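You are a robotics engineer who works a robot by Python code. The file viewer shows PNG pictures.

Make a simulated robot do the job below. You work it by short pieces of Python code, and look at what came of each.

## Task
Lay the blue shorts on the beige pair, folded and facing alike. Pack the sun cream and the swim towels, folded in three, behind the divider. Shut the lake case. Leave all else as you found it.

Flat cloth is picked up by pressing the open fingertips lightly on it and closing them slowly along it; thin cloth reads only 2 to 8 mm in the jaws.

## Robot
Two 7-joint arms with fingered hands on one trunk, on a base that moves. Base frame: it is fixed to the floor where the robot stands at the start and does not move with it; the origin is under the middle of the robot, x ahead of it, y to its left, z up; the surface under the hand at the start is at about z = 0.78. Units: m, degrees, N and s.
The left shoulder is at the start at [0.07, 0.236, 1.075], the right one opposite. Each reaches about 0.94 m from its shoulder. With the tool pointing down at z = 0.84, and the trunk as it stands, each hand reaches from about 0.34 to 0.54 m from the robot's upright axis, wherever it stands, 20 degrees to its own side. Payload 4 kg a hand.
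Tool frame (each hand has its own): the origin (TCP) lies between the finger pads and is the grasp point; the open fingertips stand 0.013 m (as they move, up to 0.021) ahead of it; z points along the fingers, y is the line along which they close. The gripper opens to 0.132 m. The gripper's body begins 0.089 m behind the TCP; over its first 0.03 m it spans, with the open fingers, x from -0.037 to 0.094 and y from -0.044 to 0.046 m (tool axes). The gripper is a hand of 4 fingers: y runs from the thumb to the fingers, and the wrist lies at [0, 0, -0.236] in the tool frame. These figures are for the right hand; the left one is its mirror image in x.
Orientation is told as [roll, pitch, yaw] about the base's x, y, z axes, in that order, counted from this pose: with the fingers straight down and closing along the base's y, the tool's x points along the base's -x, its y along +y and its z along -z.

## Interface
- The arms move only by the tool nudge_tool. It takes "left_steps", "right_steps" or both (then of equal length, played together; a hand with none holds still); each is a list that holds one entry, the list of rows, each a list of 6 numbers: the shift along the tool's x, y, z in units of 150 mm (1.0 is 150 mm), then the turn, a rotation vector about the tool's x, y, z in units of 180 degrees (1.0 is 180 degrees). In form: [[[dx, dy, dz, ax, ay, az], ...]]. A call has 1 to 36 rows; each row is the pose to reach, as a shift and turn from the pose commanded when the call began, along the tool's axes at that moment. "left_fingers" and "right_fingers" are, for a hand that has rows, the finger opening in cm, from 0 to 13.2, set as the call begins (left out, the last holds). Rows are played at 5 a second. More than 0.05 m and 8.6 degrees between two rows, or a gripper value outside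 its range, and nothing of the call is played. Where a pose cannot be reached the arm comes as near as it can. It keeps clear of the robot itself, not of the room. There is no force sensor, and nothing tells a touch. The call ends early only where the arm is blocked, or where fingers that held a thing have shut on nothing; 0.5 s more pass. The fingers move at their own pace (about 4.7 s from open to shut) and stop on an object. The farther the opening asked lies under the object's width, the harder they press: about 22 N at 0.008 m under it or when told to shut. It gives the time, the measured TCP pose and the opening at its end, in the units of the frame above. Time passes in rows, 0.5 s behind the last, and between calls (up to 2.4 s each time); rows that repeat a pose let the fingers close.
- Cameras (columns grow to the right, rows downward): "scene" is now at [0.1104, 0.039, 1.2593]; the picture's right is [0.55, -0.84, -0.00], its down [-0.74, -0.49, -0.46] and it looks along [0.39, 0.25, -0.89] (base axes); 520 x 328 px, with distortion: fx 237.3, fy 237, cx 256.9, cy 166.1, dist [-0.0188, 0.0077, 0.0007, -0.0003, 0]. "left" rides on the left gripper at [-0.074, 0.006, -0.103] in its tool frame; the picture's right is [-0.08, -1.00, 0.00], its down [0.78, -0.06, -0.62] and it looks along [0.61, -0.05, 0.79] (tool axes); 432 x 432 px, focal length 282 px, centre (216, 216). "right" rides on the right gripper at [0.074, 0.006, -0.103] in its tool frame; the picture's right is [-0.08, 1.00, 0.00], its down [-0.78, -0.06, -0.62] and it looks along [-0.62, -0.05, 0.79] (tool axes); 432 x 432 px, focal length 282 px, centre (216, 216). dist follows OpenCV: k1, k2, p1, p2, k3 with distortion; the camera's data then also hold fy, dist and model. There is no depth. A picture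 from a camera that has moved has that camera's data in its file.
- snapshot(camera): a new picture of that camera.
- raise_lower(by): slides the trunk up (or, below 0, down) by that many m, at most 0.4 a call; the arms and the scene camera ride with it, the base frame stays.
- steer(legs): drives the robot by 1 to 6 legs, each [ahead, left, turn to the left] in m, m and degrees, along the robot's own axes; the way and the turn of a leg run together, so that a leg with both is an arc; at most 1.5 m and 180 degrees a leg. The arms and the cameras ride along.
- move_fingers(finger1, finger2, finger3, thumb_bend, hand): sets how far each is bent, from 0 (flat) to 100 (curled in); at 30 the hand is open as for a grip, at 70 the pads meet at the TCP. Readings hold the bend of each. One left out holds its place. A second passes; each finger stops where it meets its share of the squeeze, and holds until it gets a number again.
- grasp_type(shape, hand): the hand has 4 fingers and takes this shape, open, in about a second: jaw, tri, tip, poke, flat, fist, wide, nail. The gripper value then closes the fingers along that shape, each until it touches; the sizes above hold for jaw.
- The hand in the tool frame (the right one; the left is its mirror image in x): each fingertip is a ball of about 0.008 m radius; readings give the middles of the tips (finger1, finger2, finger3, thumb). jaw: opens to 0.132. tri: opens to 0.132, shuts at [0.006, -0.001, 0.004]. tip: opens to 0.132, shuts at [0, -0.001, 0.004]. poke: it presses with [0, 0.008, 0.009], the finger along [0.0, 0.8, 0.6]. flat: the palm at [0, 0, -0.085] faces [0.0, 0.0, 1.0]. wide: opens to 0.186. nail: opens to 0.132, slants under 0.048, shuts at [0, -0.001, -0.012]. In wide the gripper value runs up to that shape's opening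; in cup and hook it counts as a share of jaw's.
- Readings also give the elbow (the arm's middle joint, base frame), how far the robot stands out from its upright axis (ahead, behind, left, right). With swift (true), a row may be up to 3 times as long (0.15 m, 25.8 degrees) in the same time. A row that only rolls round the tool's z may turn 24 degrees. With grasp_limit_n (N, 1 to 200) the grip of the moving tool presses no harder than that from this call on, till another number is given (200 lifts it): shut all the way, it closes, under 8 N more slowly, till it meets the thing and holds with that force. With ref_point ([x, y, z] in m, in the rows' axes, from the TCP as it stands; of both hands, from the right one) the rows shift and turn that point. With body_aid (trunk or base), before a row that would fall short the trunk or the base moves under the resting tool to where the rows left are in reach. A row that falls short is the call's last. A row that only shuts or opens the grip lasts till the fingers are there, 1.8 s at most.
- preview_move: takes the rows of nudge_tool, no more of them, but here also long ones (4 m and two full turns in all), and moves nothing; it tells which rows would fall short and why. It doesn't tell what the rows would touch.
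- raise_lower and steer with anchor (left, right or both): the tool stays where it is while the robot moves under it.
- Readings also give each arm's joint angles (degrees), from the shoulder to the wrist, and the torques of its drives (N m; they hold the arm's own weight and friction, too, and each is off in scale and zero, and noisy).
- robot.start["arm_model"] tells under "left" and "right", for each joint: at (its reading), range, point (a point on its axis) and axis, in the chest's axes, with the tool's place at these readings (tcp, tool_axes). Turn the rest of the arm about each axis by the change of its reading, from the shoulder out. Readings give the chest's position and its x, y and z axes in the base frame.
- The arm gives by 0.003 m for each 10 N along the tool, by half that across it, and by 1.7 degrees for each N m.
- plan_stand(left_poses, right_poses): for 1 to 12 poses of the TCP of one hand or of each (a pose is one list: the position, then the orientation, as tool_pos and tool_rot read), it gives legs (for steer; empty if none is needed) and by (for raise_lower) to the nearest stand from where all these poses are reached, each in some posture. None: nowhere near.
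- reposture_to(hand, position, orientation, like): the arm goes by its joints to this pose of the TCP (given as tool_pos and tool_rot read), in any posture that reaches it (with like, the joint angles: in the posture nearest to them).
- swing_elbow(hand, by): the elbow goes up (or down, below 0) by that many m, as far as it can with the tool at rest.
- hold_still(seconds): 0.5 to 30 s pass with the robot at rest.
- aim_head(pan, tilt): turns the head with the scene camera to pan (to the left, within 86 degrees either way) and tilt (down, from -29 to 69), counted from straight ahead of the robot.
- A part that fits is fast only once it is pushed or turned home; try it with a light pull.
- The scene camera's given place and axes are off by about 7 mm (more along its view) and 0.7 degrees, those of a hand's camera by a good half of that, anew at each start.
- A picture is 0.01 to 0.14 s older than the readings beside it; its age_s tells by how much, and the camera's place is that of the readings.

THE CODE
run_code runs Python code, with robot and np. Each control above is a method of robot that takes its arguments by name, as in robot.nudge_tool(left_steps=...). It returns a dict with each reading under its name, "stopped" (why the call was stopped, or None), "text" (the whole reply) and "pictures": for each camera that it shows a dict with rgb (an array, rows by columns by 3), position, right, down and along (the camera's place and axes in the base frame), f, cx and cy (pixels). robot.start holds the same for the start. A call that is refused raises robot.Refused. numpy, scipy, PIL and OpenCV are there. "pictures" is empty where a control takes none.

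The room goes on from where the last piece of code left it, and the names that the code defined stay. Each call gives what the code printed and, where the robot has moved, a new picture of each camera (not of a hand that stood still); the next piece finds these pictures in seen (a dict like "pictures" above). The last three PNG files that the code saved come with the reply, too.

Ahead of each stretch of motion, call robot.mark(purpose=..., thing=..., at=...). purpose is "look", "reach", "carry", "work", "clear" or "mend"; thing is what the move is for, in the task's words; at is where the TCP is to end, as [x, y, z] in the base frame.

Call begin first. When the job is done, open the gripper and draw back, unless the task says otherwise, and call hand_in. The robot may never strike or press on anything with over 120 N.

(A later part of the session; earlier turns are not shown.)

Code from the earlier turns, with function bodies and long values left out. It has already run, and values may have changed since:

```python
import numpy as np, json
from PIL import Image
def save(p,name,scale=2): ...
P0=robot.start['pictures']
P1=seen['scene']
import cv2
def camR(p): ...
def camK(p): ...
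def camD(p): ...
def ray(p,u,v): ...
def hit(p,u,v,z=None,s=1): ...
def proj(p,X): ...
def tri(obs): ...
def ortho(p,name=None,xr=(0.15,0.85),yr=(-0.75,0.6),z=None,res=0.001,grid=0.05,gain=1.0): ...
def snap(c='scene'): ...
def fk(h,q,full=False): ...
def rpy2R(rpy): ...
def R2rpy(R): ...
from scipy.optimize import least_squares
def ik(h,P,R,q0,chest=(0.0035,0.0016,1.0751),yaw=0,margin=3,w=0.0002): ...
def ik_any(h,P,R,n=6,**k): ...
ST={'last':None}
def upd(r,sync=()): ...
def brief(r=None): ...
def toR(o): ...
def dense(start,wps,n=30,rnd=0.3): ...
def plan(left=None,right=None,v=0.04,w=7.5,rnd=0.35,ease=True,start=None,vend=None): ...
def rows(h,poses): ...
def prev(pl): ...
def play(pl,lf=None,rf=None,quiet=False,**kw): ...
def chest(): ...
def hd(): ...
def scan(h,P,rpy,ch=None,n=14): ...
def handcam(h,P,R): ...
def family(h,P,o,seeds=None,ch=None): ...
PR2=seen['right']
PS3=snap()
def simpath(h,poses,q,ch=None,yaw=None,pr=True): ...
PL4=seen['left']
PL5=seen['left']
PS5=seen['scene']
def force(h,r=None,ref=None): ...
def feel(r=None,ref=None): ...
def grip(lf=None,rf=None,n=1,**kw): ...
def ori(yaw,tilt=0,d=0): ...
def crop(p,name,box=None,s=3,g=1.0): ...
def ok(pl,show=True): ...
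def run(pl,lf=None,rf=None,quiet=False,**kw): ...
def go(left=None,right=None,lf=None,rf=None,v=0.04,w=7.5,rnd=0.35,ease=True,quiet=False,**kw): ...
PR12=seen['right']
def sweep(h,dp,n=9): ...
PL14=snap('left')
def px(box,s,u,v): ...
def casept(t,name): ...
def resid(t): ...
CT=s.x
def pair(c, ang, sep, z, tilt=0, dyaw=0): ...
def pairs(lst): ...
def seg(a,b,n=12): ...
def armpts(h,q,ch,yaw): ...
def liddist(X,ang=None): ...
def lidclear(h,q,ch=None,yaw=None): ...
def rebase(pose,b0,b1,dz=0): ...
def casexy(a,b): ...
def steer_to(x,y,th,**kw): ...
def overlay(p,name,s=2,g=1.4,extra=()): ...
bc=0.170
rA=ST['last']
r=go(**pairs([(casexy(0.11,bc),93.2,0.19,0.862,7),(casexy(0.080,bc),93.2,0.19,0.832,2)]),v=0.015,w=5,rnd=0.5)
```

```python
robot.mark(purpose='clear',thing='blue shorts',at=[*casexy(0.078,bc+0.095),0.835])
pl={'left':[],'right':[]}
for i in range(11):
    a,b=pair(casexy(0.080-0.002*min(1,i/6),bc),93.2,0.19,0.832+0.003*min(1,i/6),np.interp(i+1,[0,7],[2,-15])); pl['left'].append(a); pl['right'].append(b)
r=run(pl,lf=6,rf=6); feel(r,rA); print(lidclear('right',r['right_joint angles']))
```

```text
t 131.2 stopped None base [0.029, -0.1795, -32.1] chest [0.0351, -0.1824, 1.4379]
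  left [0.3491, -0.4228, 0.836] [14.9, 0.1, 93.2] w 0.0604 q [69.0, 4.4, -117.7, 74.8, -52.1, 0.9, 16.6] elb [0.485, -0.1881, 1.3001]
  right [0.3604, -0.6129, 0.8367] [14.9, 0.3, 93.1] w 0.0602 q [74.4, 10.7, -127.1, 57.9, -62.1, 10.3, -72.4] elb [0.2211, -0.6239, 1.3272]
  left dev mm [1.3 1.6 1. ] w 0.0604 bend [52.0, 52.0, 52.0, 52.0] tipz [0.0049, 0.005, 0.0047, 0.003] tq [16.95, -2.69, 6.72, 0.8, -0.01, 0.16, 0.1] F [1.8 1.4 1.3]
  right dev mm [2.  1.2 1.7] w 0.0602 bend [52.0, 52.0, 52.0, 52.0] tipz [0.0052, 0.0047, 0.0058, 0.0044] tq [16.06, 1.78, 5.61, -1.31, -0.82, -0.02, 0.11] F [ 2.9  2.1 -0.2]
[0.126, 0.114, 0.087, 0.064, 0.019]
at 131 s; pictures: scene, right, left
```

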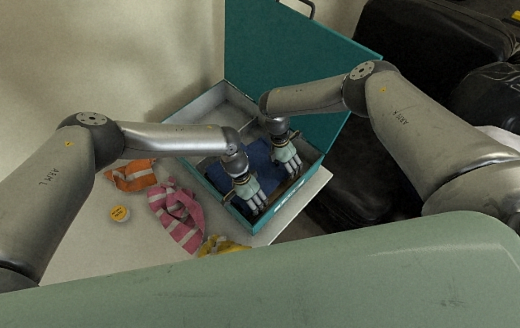

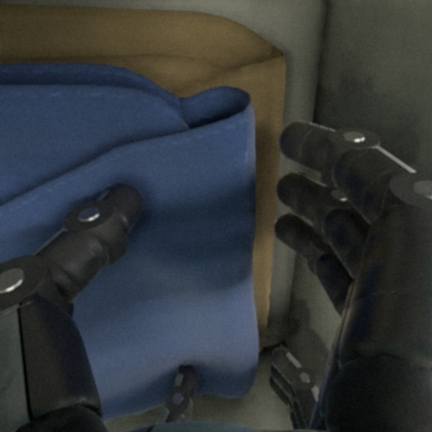

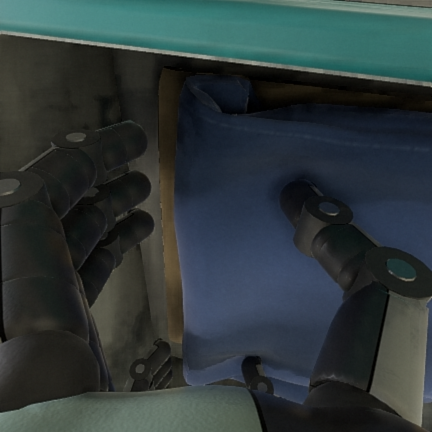

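```python
robot.mark(purpose='clear',thing='blue shorts',at=[*casexy(0.10,0.25),1.02])
r=go(**pairs([(casexy(0.085,bc-0.004),93.2,0.19,0.92,-10),(casexy(0.12,bc-0.04),93.2,0.22,1.03,0)]),v=0.035,w=6,rnd=0.5)
PR16=snap('right'); PL16=snap('left'); PS16=snap()
a=ortho(PL16,xr=(0.22,0.68),yr=(-0.76,-0.30),z=0.81,res=0.0007,gain=1.5); b=ortho(PR16,xr=(0.22,0.68),yr=(-0.76,-0.30),z=0.81,res=0.0007,gain=1.7)
Image.fromarray(np.hstack([a,b])).save('a.png'); crop(PS16,'b.png',(90,60,360,270),5,1.5)
```

```text
t 133.4 stopped None base [0.029, -0.1795, -32.1] chest [0.0352, -0.1828, 1.4352]
  left [0.3874, -0.3655, 1.0308] [0.1, 0.1, 93.2] w 0.0605 q [92.1, 15.4, -109.6, 113.5, -71.5, -5.8, 42.2] elb [0.539, -0.145, 1.4381]
  right [0.4005, -0.5854, 1.0309] [0.2, 0.1, 93.2] w 0.0598 q [95.5, 27.6, -114.6, 96.1, -67.8, 2.3, -57.4] elb [0.164, -0.701, 1.453]
at 133 s; pictures: scene, right, left, a.png, b.png
```

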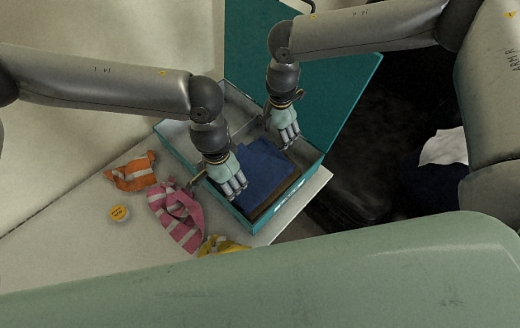

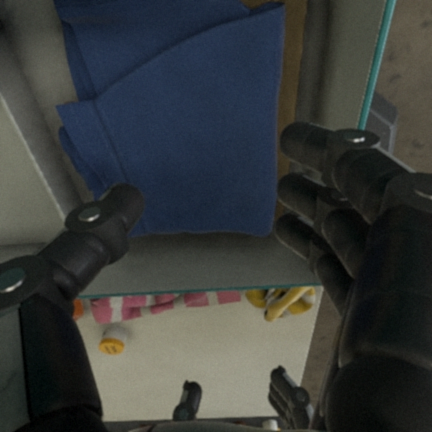

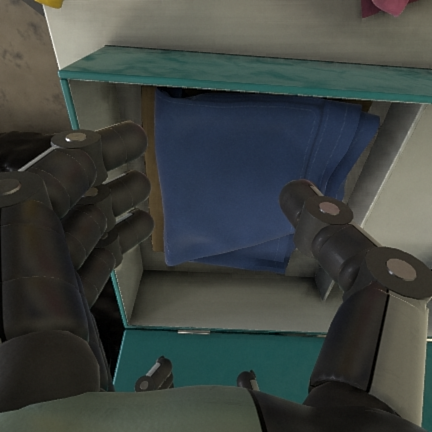

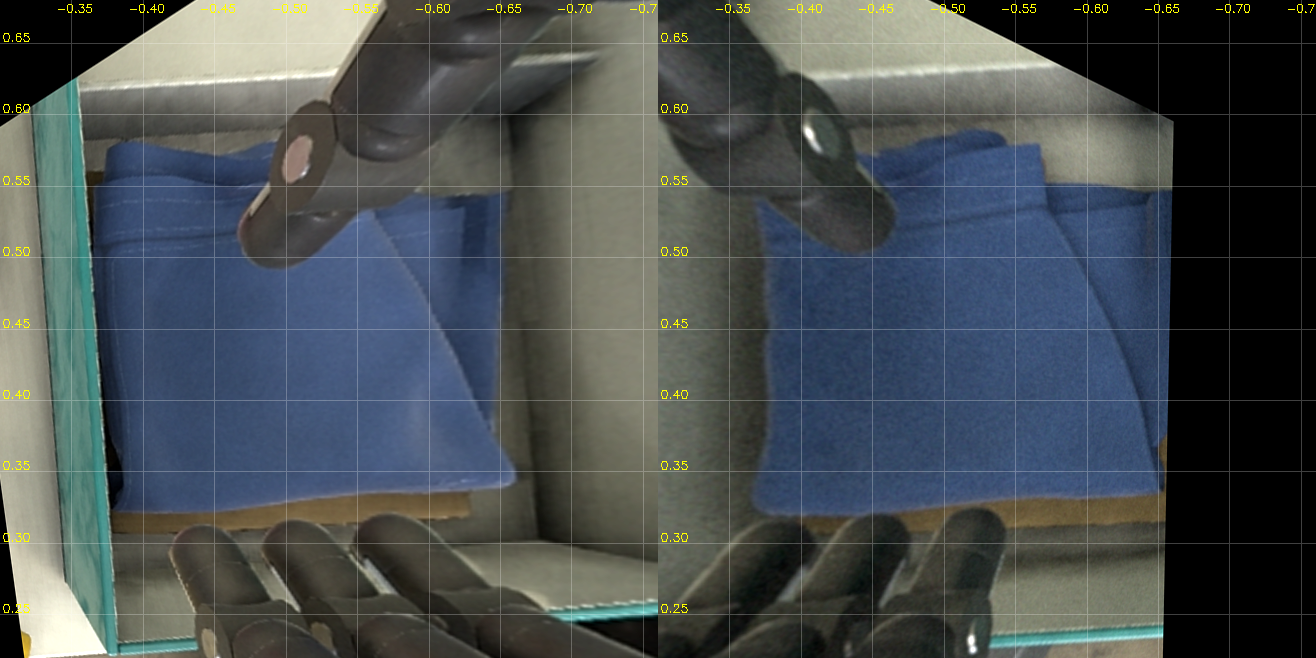

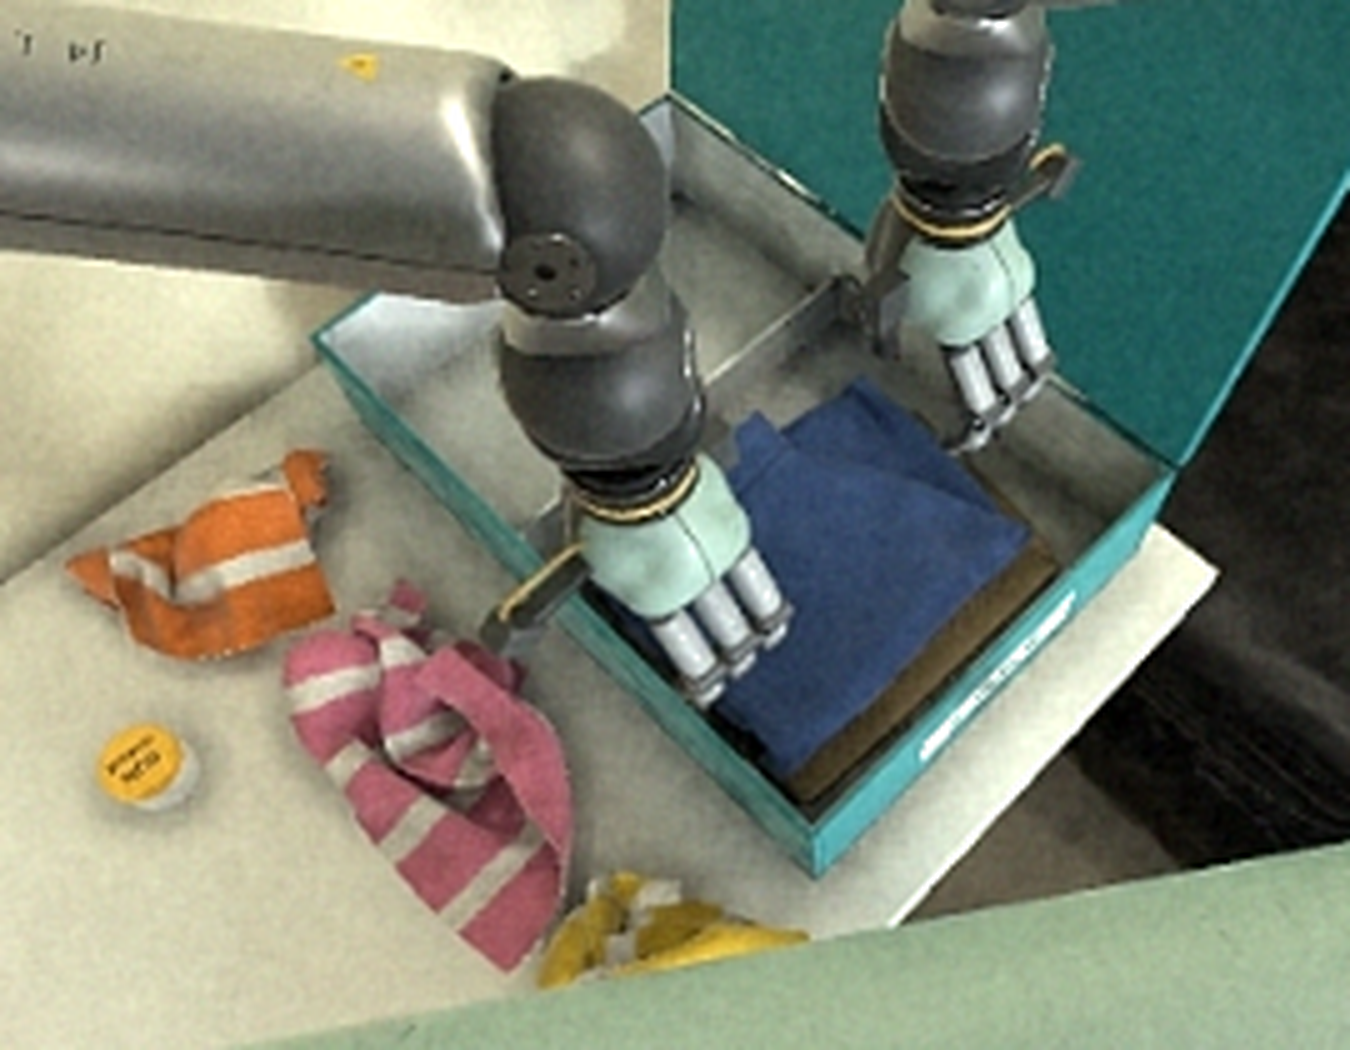

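```python
def lidmask(p):
    h=cv2.cvtColor(p['rgb'],cv2.COLOR_RGB2HSV); c=proj(p,[0.635,-0.052,0.81])[0]
    m=((h[...,0]>15)&(h[...,0]<27)&(h[...,1]>150)&(h[...,2]>60)).astype(np.uint8)
    n,l,s,ce=cv2.connectedComponentsWithStats(m); k=min(range(1,n),key=lambda i:np.linalg.norm(ce[i]-c)+ (1000 if s[i,4]<40 else 0))
    pts=np.argwhere(l==k)[:,::-1]; hull=cv2.convexHull(pts.astype(np.int32))[:,0].astype(float); return hull
views=[P0['right'],PR2,PL14,PR12,PS16,PS5,PL5,PL4]
H=[lidmask(p) for p in views]
dirs=np.stack([np.cos(np.linspace(0,2*np.pi,16,endpoint=False)),np.sin(np.linspace(0,2*np.pi,16,endpoint=False))],1)
def jr(t):
    a=np.linspace(0,2*np.pi,48); out=[]
    X=np.array([[t[0]+t[2]*np.cos(b),t[1]+t[2]*np.sin(b),z] for b in a for z in (t[3],t[3]-t[4])])
    for p,h in zip(views,H):
        d=np.linalg.norm(np.array(p['position'])-[t[0],t[1],t[3]]); A=(proj(p,X)@dirs.T).max(0); B=(h@dirs.T).max(0)+0.5
        e=(A-B)*d/p['f']; out+=list((e[:8]+e[8:])*3)+list((e[:8]-e[8:])*0.5)
    return np.array(out)
s=least_squares(jr,[0.635,-0.052,0.026,0.82,0.012]); print(s.x.round(4)); JAR=s.x
```

```text
[ 0.6417 -0.0505  0.0259  0.8141  0.0116]
at 133 s; pictures: none, as the robot has not moved
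```

```python
robot.mark(purpose='reach',thing='sun cream',at=[0.641,-0.051,0.808])
r=go(left=[([0.52,-0.19,0.985],ori(93,5,93)),([0.641,-0.051,0.865],ori(93,7,93))],lf=8.5,rnd=0.5)
PL17=snap('left'); print([hit(PL17,*uv,0.816).round(4) for uv in [lidmask(PL17).mean(0)]])
ortho(PL17,'a.png',xr=(0.55,0.75),yr=(-0.15,0.05),z=0.816,res=0.0003,grid=0.02,gain=1.2);
```

```text
t 137.1 stopped None base [0.029, -0.1795, -32.1] chest [0.0357, -0.1807, 1.4383]
  left [0.6418, -0.0491, 0.864] [0.1, -6.9, 93.1] w 0.0838 q [76.8, 54.2, -121.6, 84.4, -53.4, -6.7, -23.2] elb [0.5391, 0.094, 1.3711]
  right [0.4008, -0.584, 1.0312] [0.2, 0.2, 93.2] w 0.0598 q [95.2, 27.5, -114.7, 95.9, -67.5, 2.1, -57.5] elb [0.164, -0.7011, 1.455]
[array([ 0.6373, -0.0406,  0.816 ])]
at 137 s; pictures: scene, left, a.png
```

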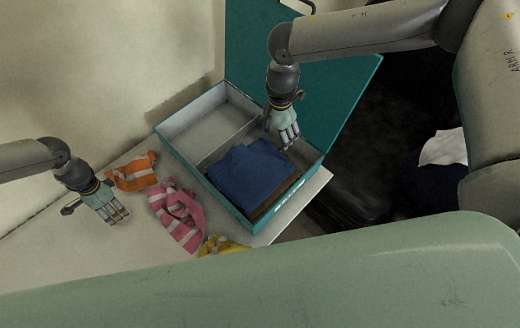

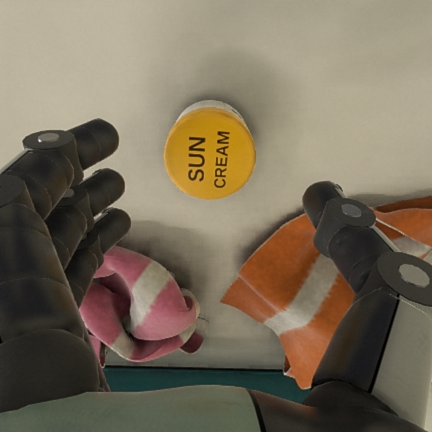

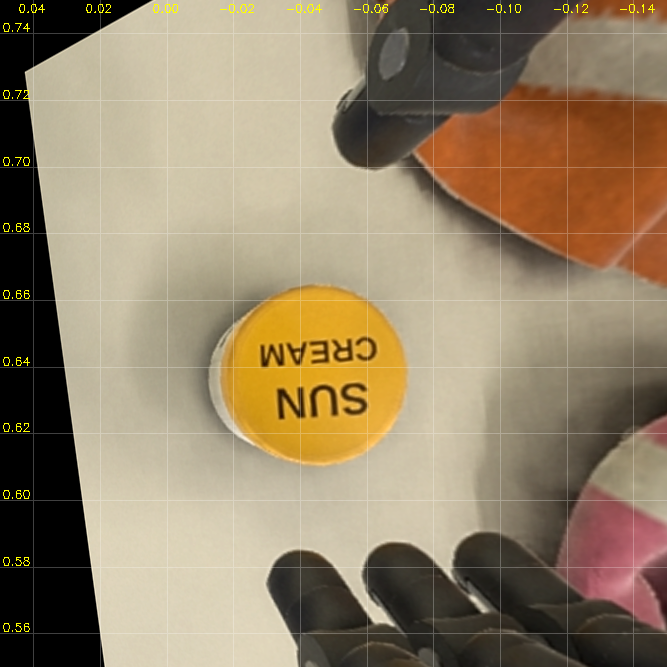

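```python
r=go(left=[([0.638,-0.047,0.808],None)],v=0.025,quiet=True)
r=grip(lf=3.8); feel(r,r); print(r['left_fingertips'])
```

```text
left dev mm [ 0.5  1.9 -0.9] w 0.0432 bend [63.0, 56.0, 61.0, 55.0] tipz [0.0037, 0.0053, 0.0037, 0.0034] tq [16.14, 4.22, 4.99, -0.81, -0.38, -0.25, 0.16] F [-0. -0. -0.]
  right dev mm [1.8 2.8 1.2] w 0.0598 bend [52.0, 52.0, 52.0, 52.0] tipz [0.0052, 0.0047, 0.0058, 0.0044] tq [16.48, 1.6, 8.64, -0.74, -0.09, -0.16, 0.13] F [-0. -0. -0.]
[[-0.0235, 0.0211, 0.0037], [0.0003, 0.0304, 0.0053], [0.0226, 0.024, 0.0037], [0.0004, -0.031, 0.0034]]
at 140 s; pictures: scene, left
```

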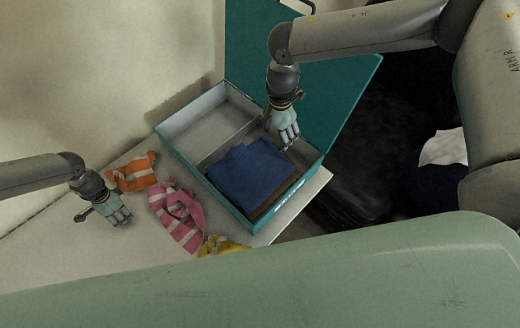

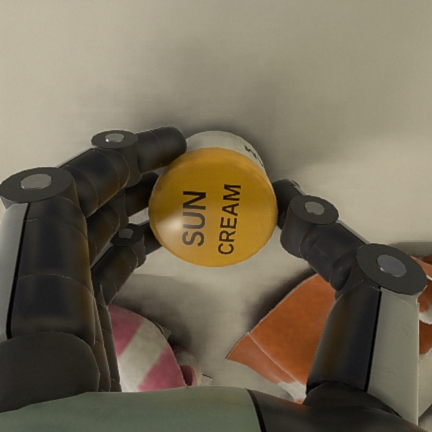

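```python
J=casexy(0.402,0.048); print(J)
robot.mark(purpose='carry',thing='sun cream',at=[*J,0.813])
wp=[([0.638,-0.07,0.93],None),([J[0],J[1]+0.04,0.965],None),([*J,0.90],None)]
print(ok(plan(left=wp+[([*J,0.812],None)])))
```

```text
[ 0.66975681 -0.37934483]
PREVIEW 15 rows: left hand would fall short: row 13, 14, 15 (row 13: joint 3 at its end (1 is at the shoulder); short by 0.016 m and 0.0 degrees; the last pose is in reach with the trunk moved by -0.15 m; with body_aid the robot looks for a place from which the rows are in reach)
False
at 140 s; pictures: scene
```

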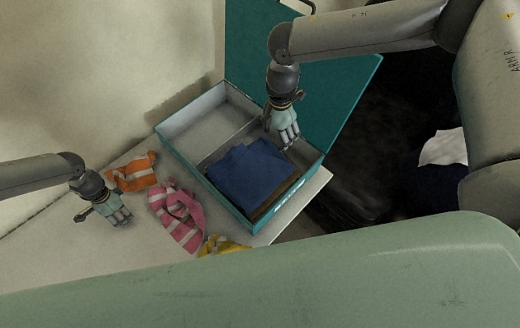

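```python
r=go(left=[([0.636,-0.07,0.93],None),([0.602,-0.335,0.955],None)],right=[([0.38,-0.57,1.03],None),([0.30,-0.50,1.03],None)],rnd=0.6,quiet=True)
r=robot.steer(legs=[[0.08,0,0]]); upd(r,('left','right')); brief(r)
print(ok(plan(left=[([*J,0.90],None),([*J,0.812],None)])))
overlay(snap('left'),'a.png')
```

```text
t 144.6 stopped None base [0.0975, -0.2242, -32.0] chest [0.1045, -0.2257, 1.4375]
  left [0.6705, -0.3771, 0.9546] [0.0, -7.1, 93.1] w 0.0419 q [83.1, 19.7, -111.3, 71.5, -72.4, 0.7, -1.5] elb [0.612, -0.1609, 1.386]
  right [0.3692, -0.5412, 1.0307] [0.0, 0.1, 93.1] w 0.0598 q [94.3, 30.6, -114.0, 122.2, -69.5, -8.5, -36.0] elb [0.2172, -0.7539, 1.4492]
True
at 145 s; pictures: scene, right, left, a.png
```

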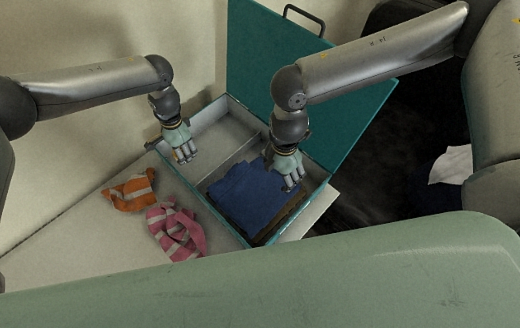

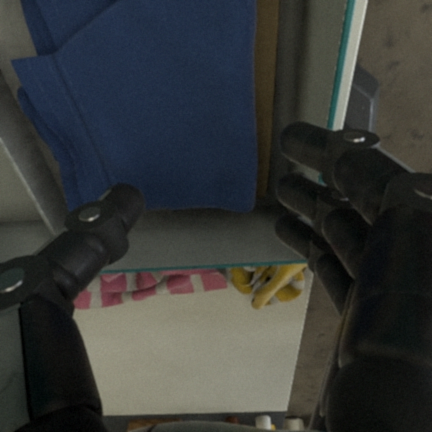

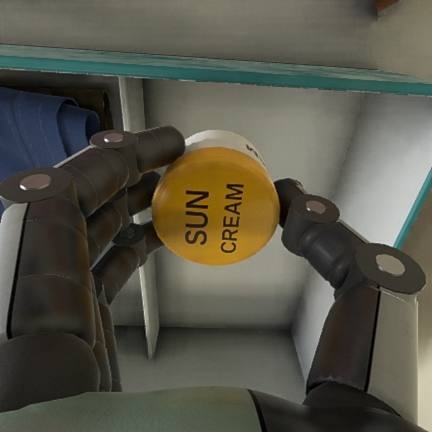

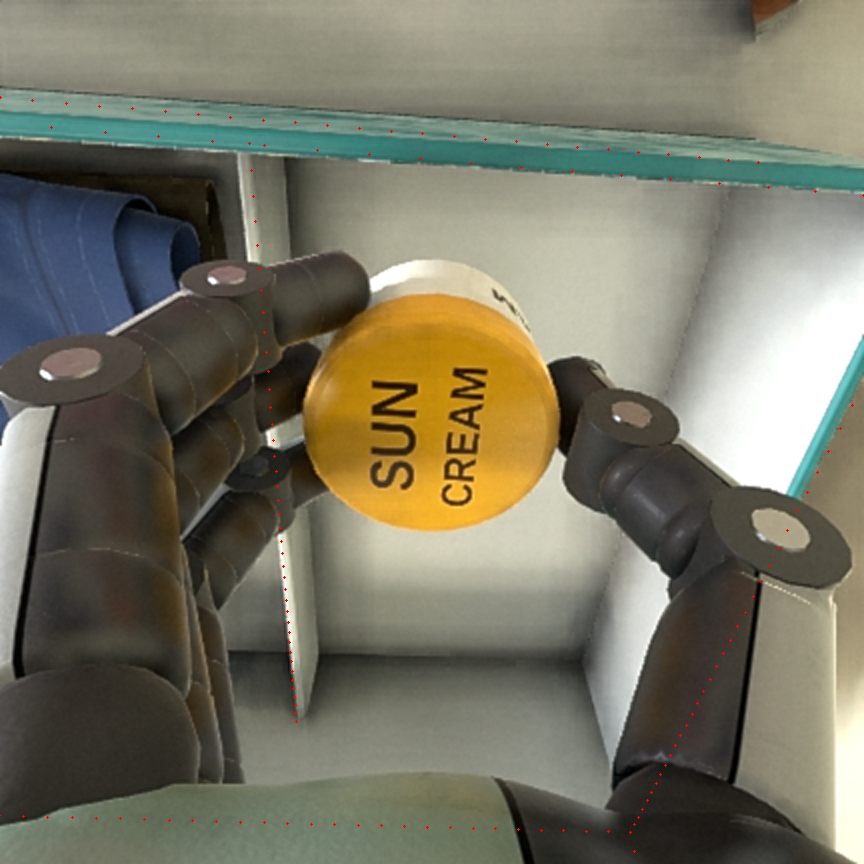

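```python
J=casexy(0.402,0.042)
rA=go(left=[([*J,0.88],None),([*J,0.822],None)],v=0.025,quiet=True)
r=go(left=[([*J,0.811],None)],v=0.006,quiet=True); feel(r,rA)
```

```text
left dev mm [-0.7  0.8  2.5] w 0.0424 bend [63.0, 57.0, 61.0, 56.0] tipz [0.0046, 0.0056, 0.0037, 0.0039] tq [19.02, -1.54, 4.04, -1.74, 0.07, 0.03, 0.1] F [-0.8  1.3  6.6]
  right dev mm [-1.2  0.8  0.5] w 0.0598 bend [52.0, 52.0, 52.0, 52.0] tipz [0.0052, 0.0047, 0.0058, 0.0044] tq [13.56, 1.04, 8.04, 0.27, 0.05, -0.14, -0.01] F [-1.8 -1.6  4. ]
at 147 s; pictures: scene, left
```

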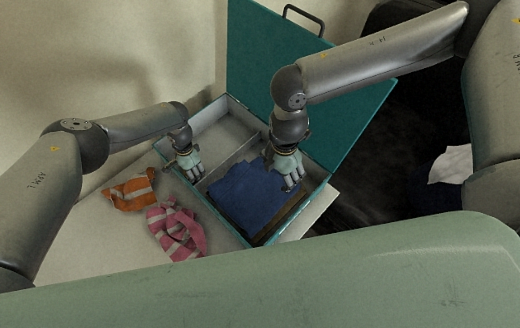

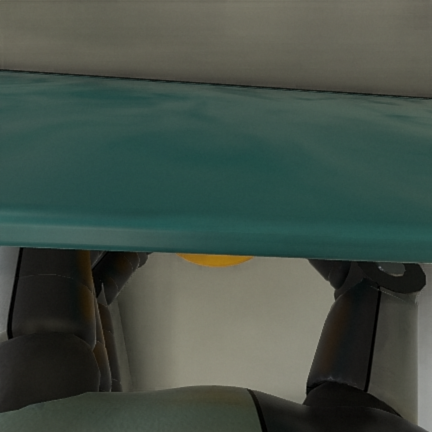

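```python
robot.mark(purpose='clear',thing='sun cream',at=[J[0],J[1],0.96])
r=grip(lf=6.6,n=1)
r=go(left=[([*J,0.93],None),([J[0]-0.03,J[1]+0.03,1.0],ori(93))],v=0.035,rnd=0.5)
PL18=snap('left'); PS18=snap(); crop(PS18,'a.png',(80,130,260,280),7,1.5)
```

```text
t 151.3 stopped None base [0.0972, -0.224, -32.0] chest [0.1029, -0.2243, 1.4382]
  left [0.6395, -0.3411, 1.0003] [-0.1, 0.1, 93.0] w 0.0658 q [85.7, 35.1, -106.1, 95.6, -71.6, -5.6, 5.3] elb [0.6299, -0.0708, 1.4069]
  right [0.3688, -0.5406, 1.0308] [0.0, 0.1, 93.1] w 0.0598 q [94.2, 30.6, -114.0, 121.9, -69.4, -8.5, -36.2] elb [0.216, -0.7541, 1.449]
at 151 s; pictures: scene, left, a.png
```

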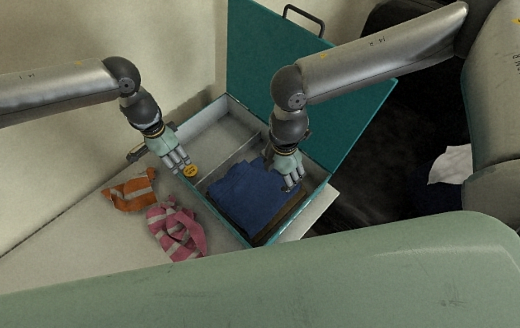

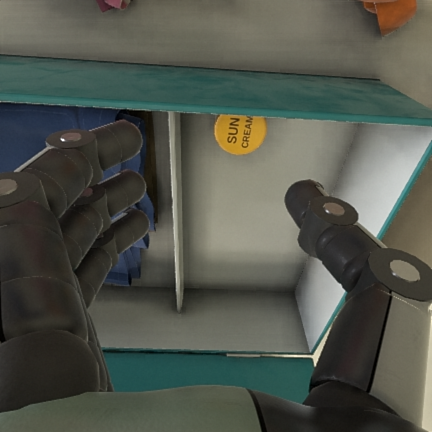

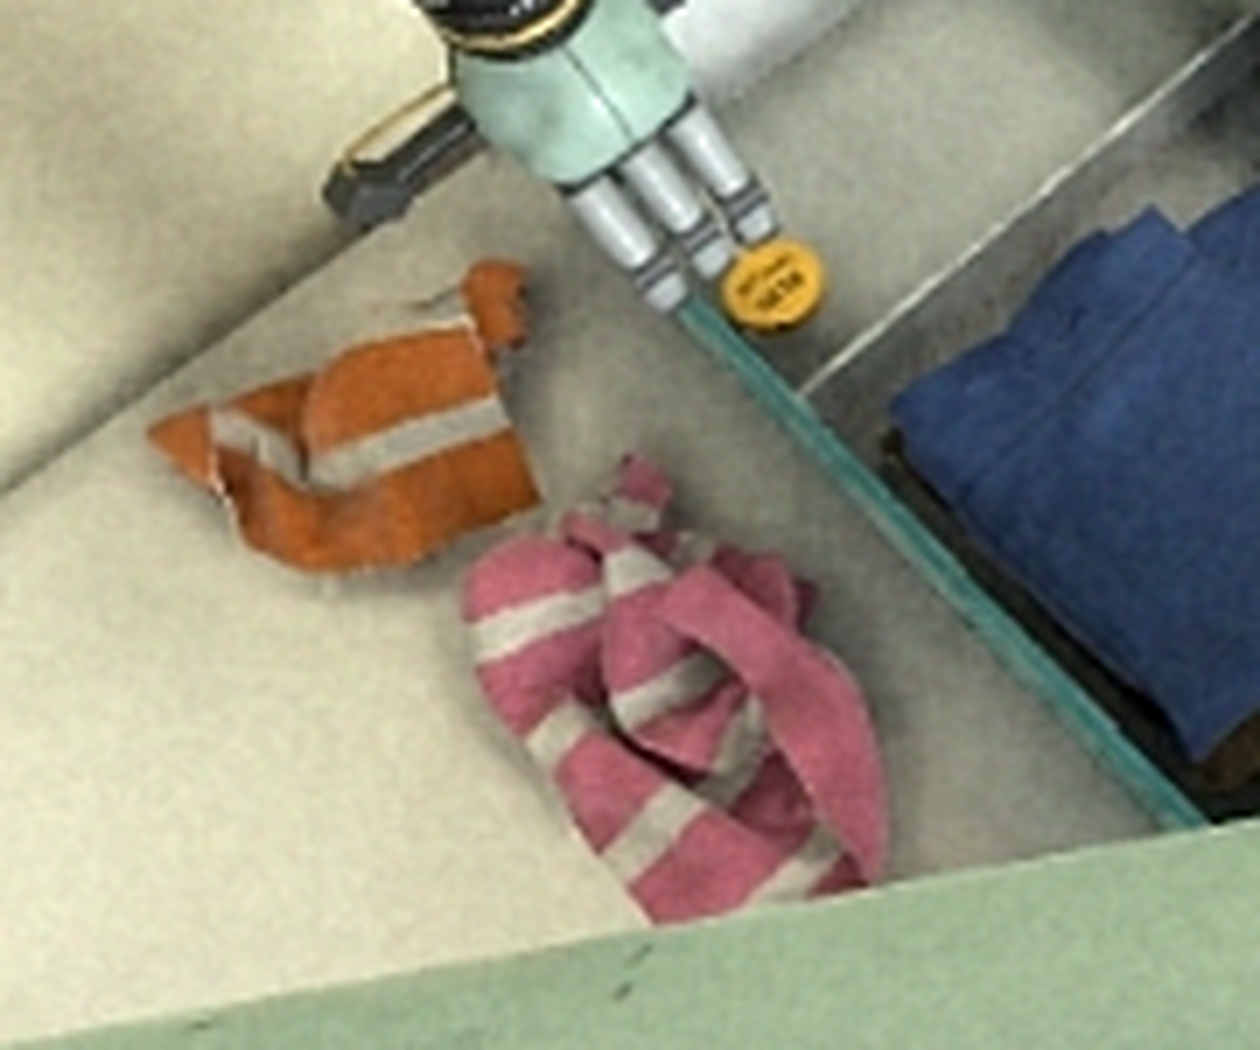

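```python
robot.mark(purpose='reach',thing='pink swim towel',at=[0.374,-0.183,1.03])
r=steer_to(-0.03,-0.08,3)
PS19=snap(); PR19=snap('right'); PL19=snap('left')
crop(PS19,'a.png',(190,70,370,240),7,1.5); crop(PR19,'b.png',g=1.5); crop(PL19,'c.png',g=1.2)
```

```text
t 153.6 stopped None base [-0.026, -0.0792, 3.4] chest [-0.018, -0.0799, 1.4384]
  left [0.4855, 0.1382, 0.9995] [0.0, 0.0, 128.6] w 0.0658 q [85.6, 35.0, -106.1, 95.5, -71.5, -5.5, 5.2] elb [0.319, 0.353, 1.4071]
  right [0.3822, -0.1814, 1.03] [0.0, 0.1, 128.7] w 0.0598 q [94.2, 30.6, -114.1, 121.9, -69.4, -8.5, -36.2] elb [0.3811, -0.4428, 1.4491]
at 154 s; pictures: scene, right, left, a.png, b.png, c.png
```

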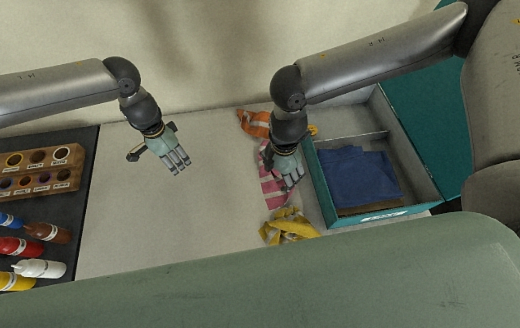

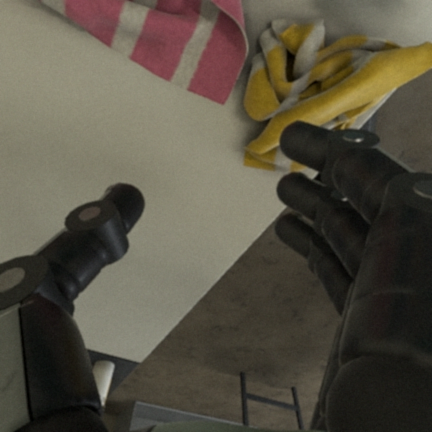

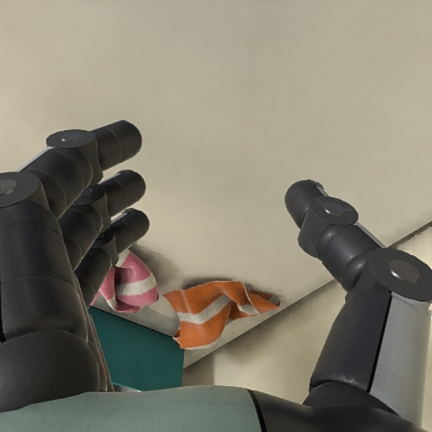

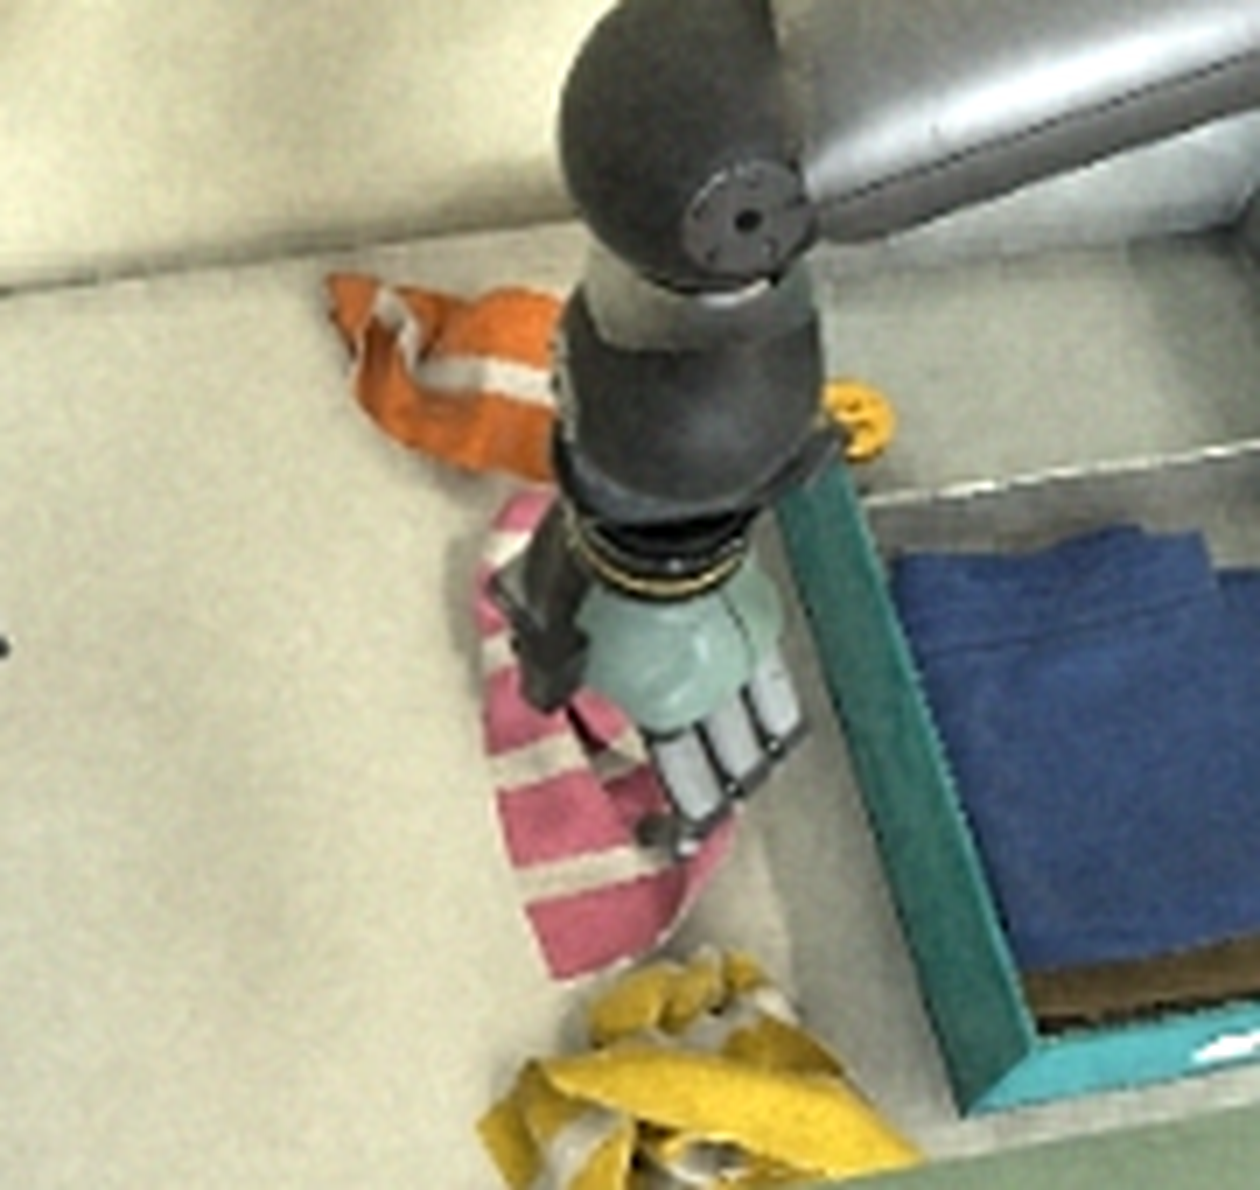

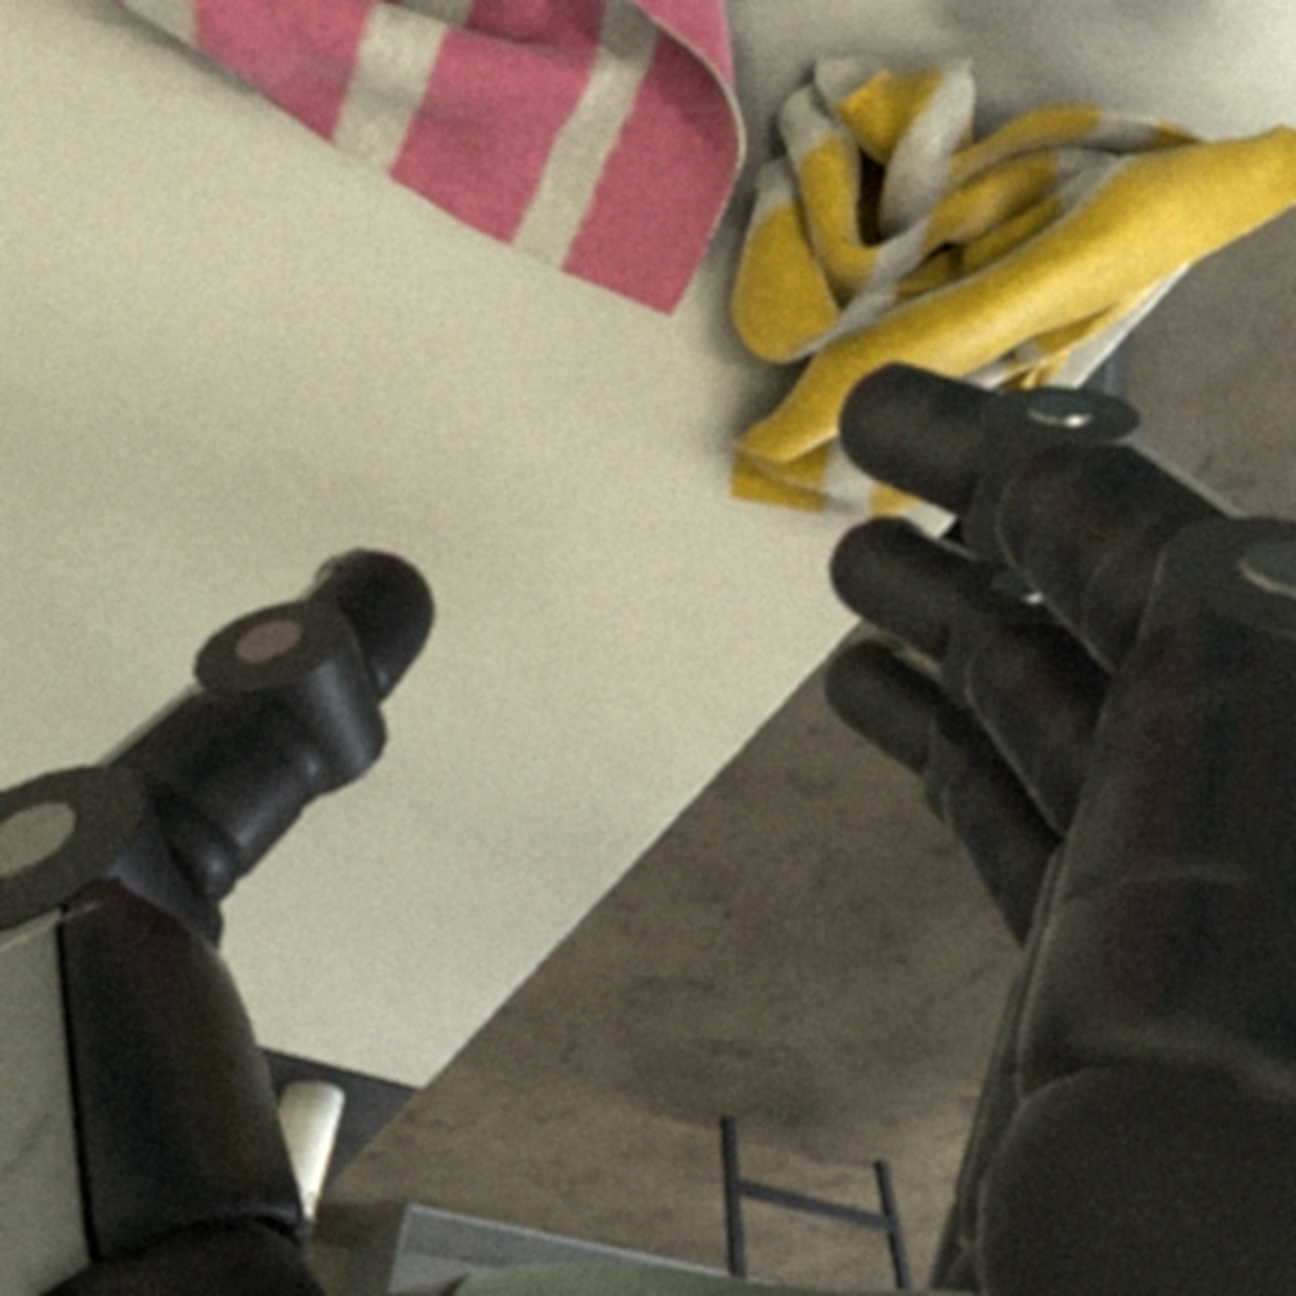

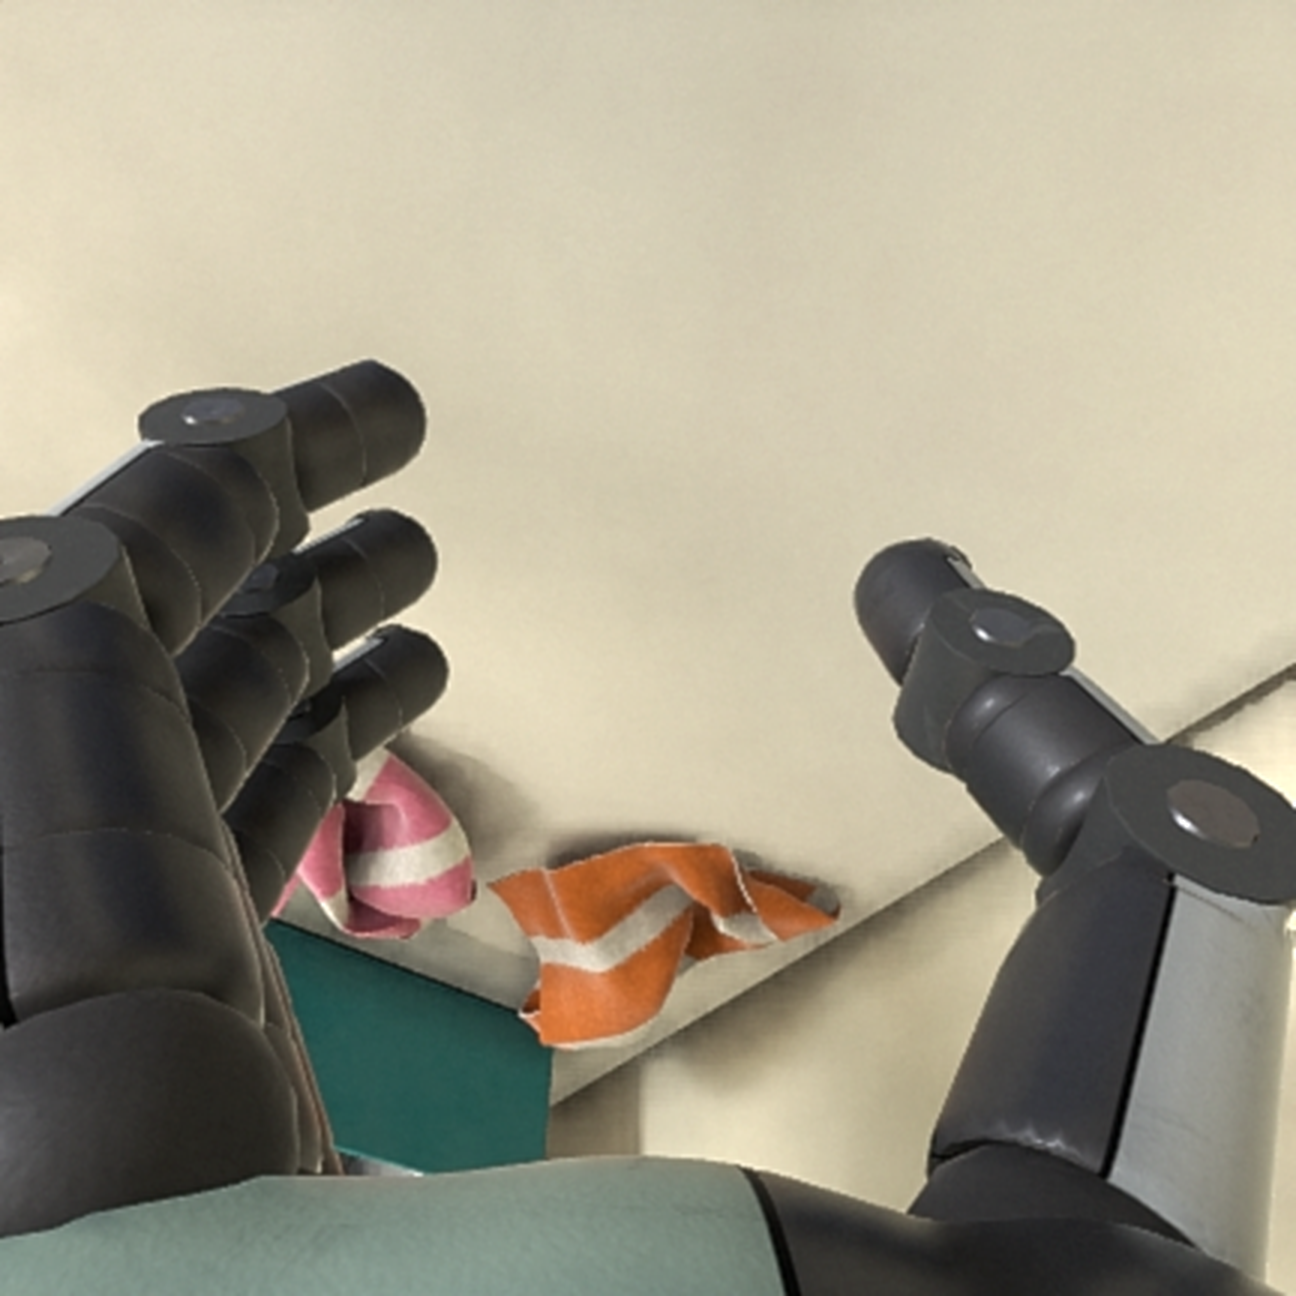

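```python
B,res=tri([(PS16,*px((90,60),5,420,682)),(PS18,*px((80,130),7,665,615)),(P1,665,430,3),(PS3,885,440,3),(P0['scene'],1420,508,3)]); print(B,res)
A=hit(PR19,670,315,0.784,3); print(A, hit(PR19,745,150,0.79,3),hit(PR19,330,140,0.784,3))
print(tri([(PS16,*px((90,60),5,455,645)),(PS18,*px((80,130),7,705,565)),(P0['scene'],1475,515,3)]))
robot.mark(purpose='reach',thing='pink swim towel',at=[B[0]-0.02,B[1],0.92])
r=go(right=[([B[0]-0.03,B[1]-0.005,0.93],ori(175))],left=[([0.37,0.0,0.92],ori(105))],lf=3.5,rf=4.0)
PR20=snap('right'); crop(PR20,'a.png',g=1.5)
```

```text
[ 0.56198982 -0.2344912   0.80154356] [0.0021191852061867933, 0.0030440966939349868, 0.007992451454022494, 0.005909672897782832, 0.004173119341716004]
[ 0.35893189 -0.16186775  0.784     ] [ 0.37076951 -0.22419134  0.79      ] [ 0.49375718 -0.14284746  0.784     ]
(array([ 0.57125812, -0.26726183,  0.8012112 ]), [0.005242533077547505, 0.0027571150422042597, 0.006305085866780404])
t 155.6 stopped None base [-0.0261, -0.0791, 3.4] chest [-0.0194, -0.0793, 1.4381]
  left [0.3692, -0.0004, 0.9208] [-0.1, 0.1, 105.0] w 0.034 q [75.8, 18.2, -111.4, 103.4, -67.6, -19.3, 5.4] elb [0.351, 0.2609, 1.3441]
  right [0.5309, -0.239, 0.9306] [0.1, 0.2, 175.1] w 0.0395 q [89.2, 26.1, -126.7, 85.2, -52.9, 1.8, -111.6] elb [0.3889, -0.4201, 1.415]
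at 156 s; pictures: scene, right, left, a.png
```

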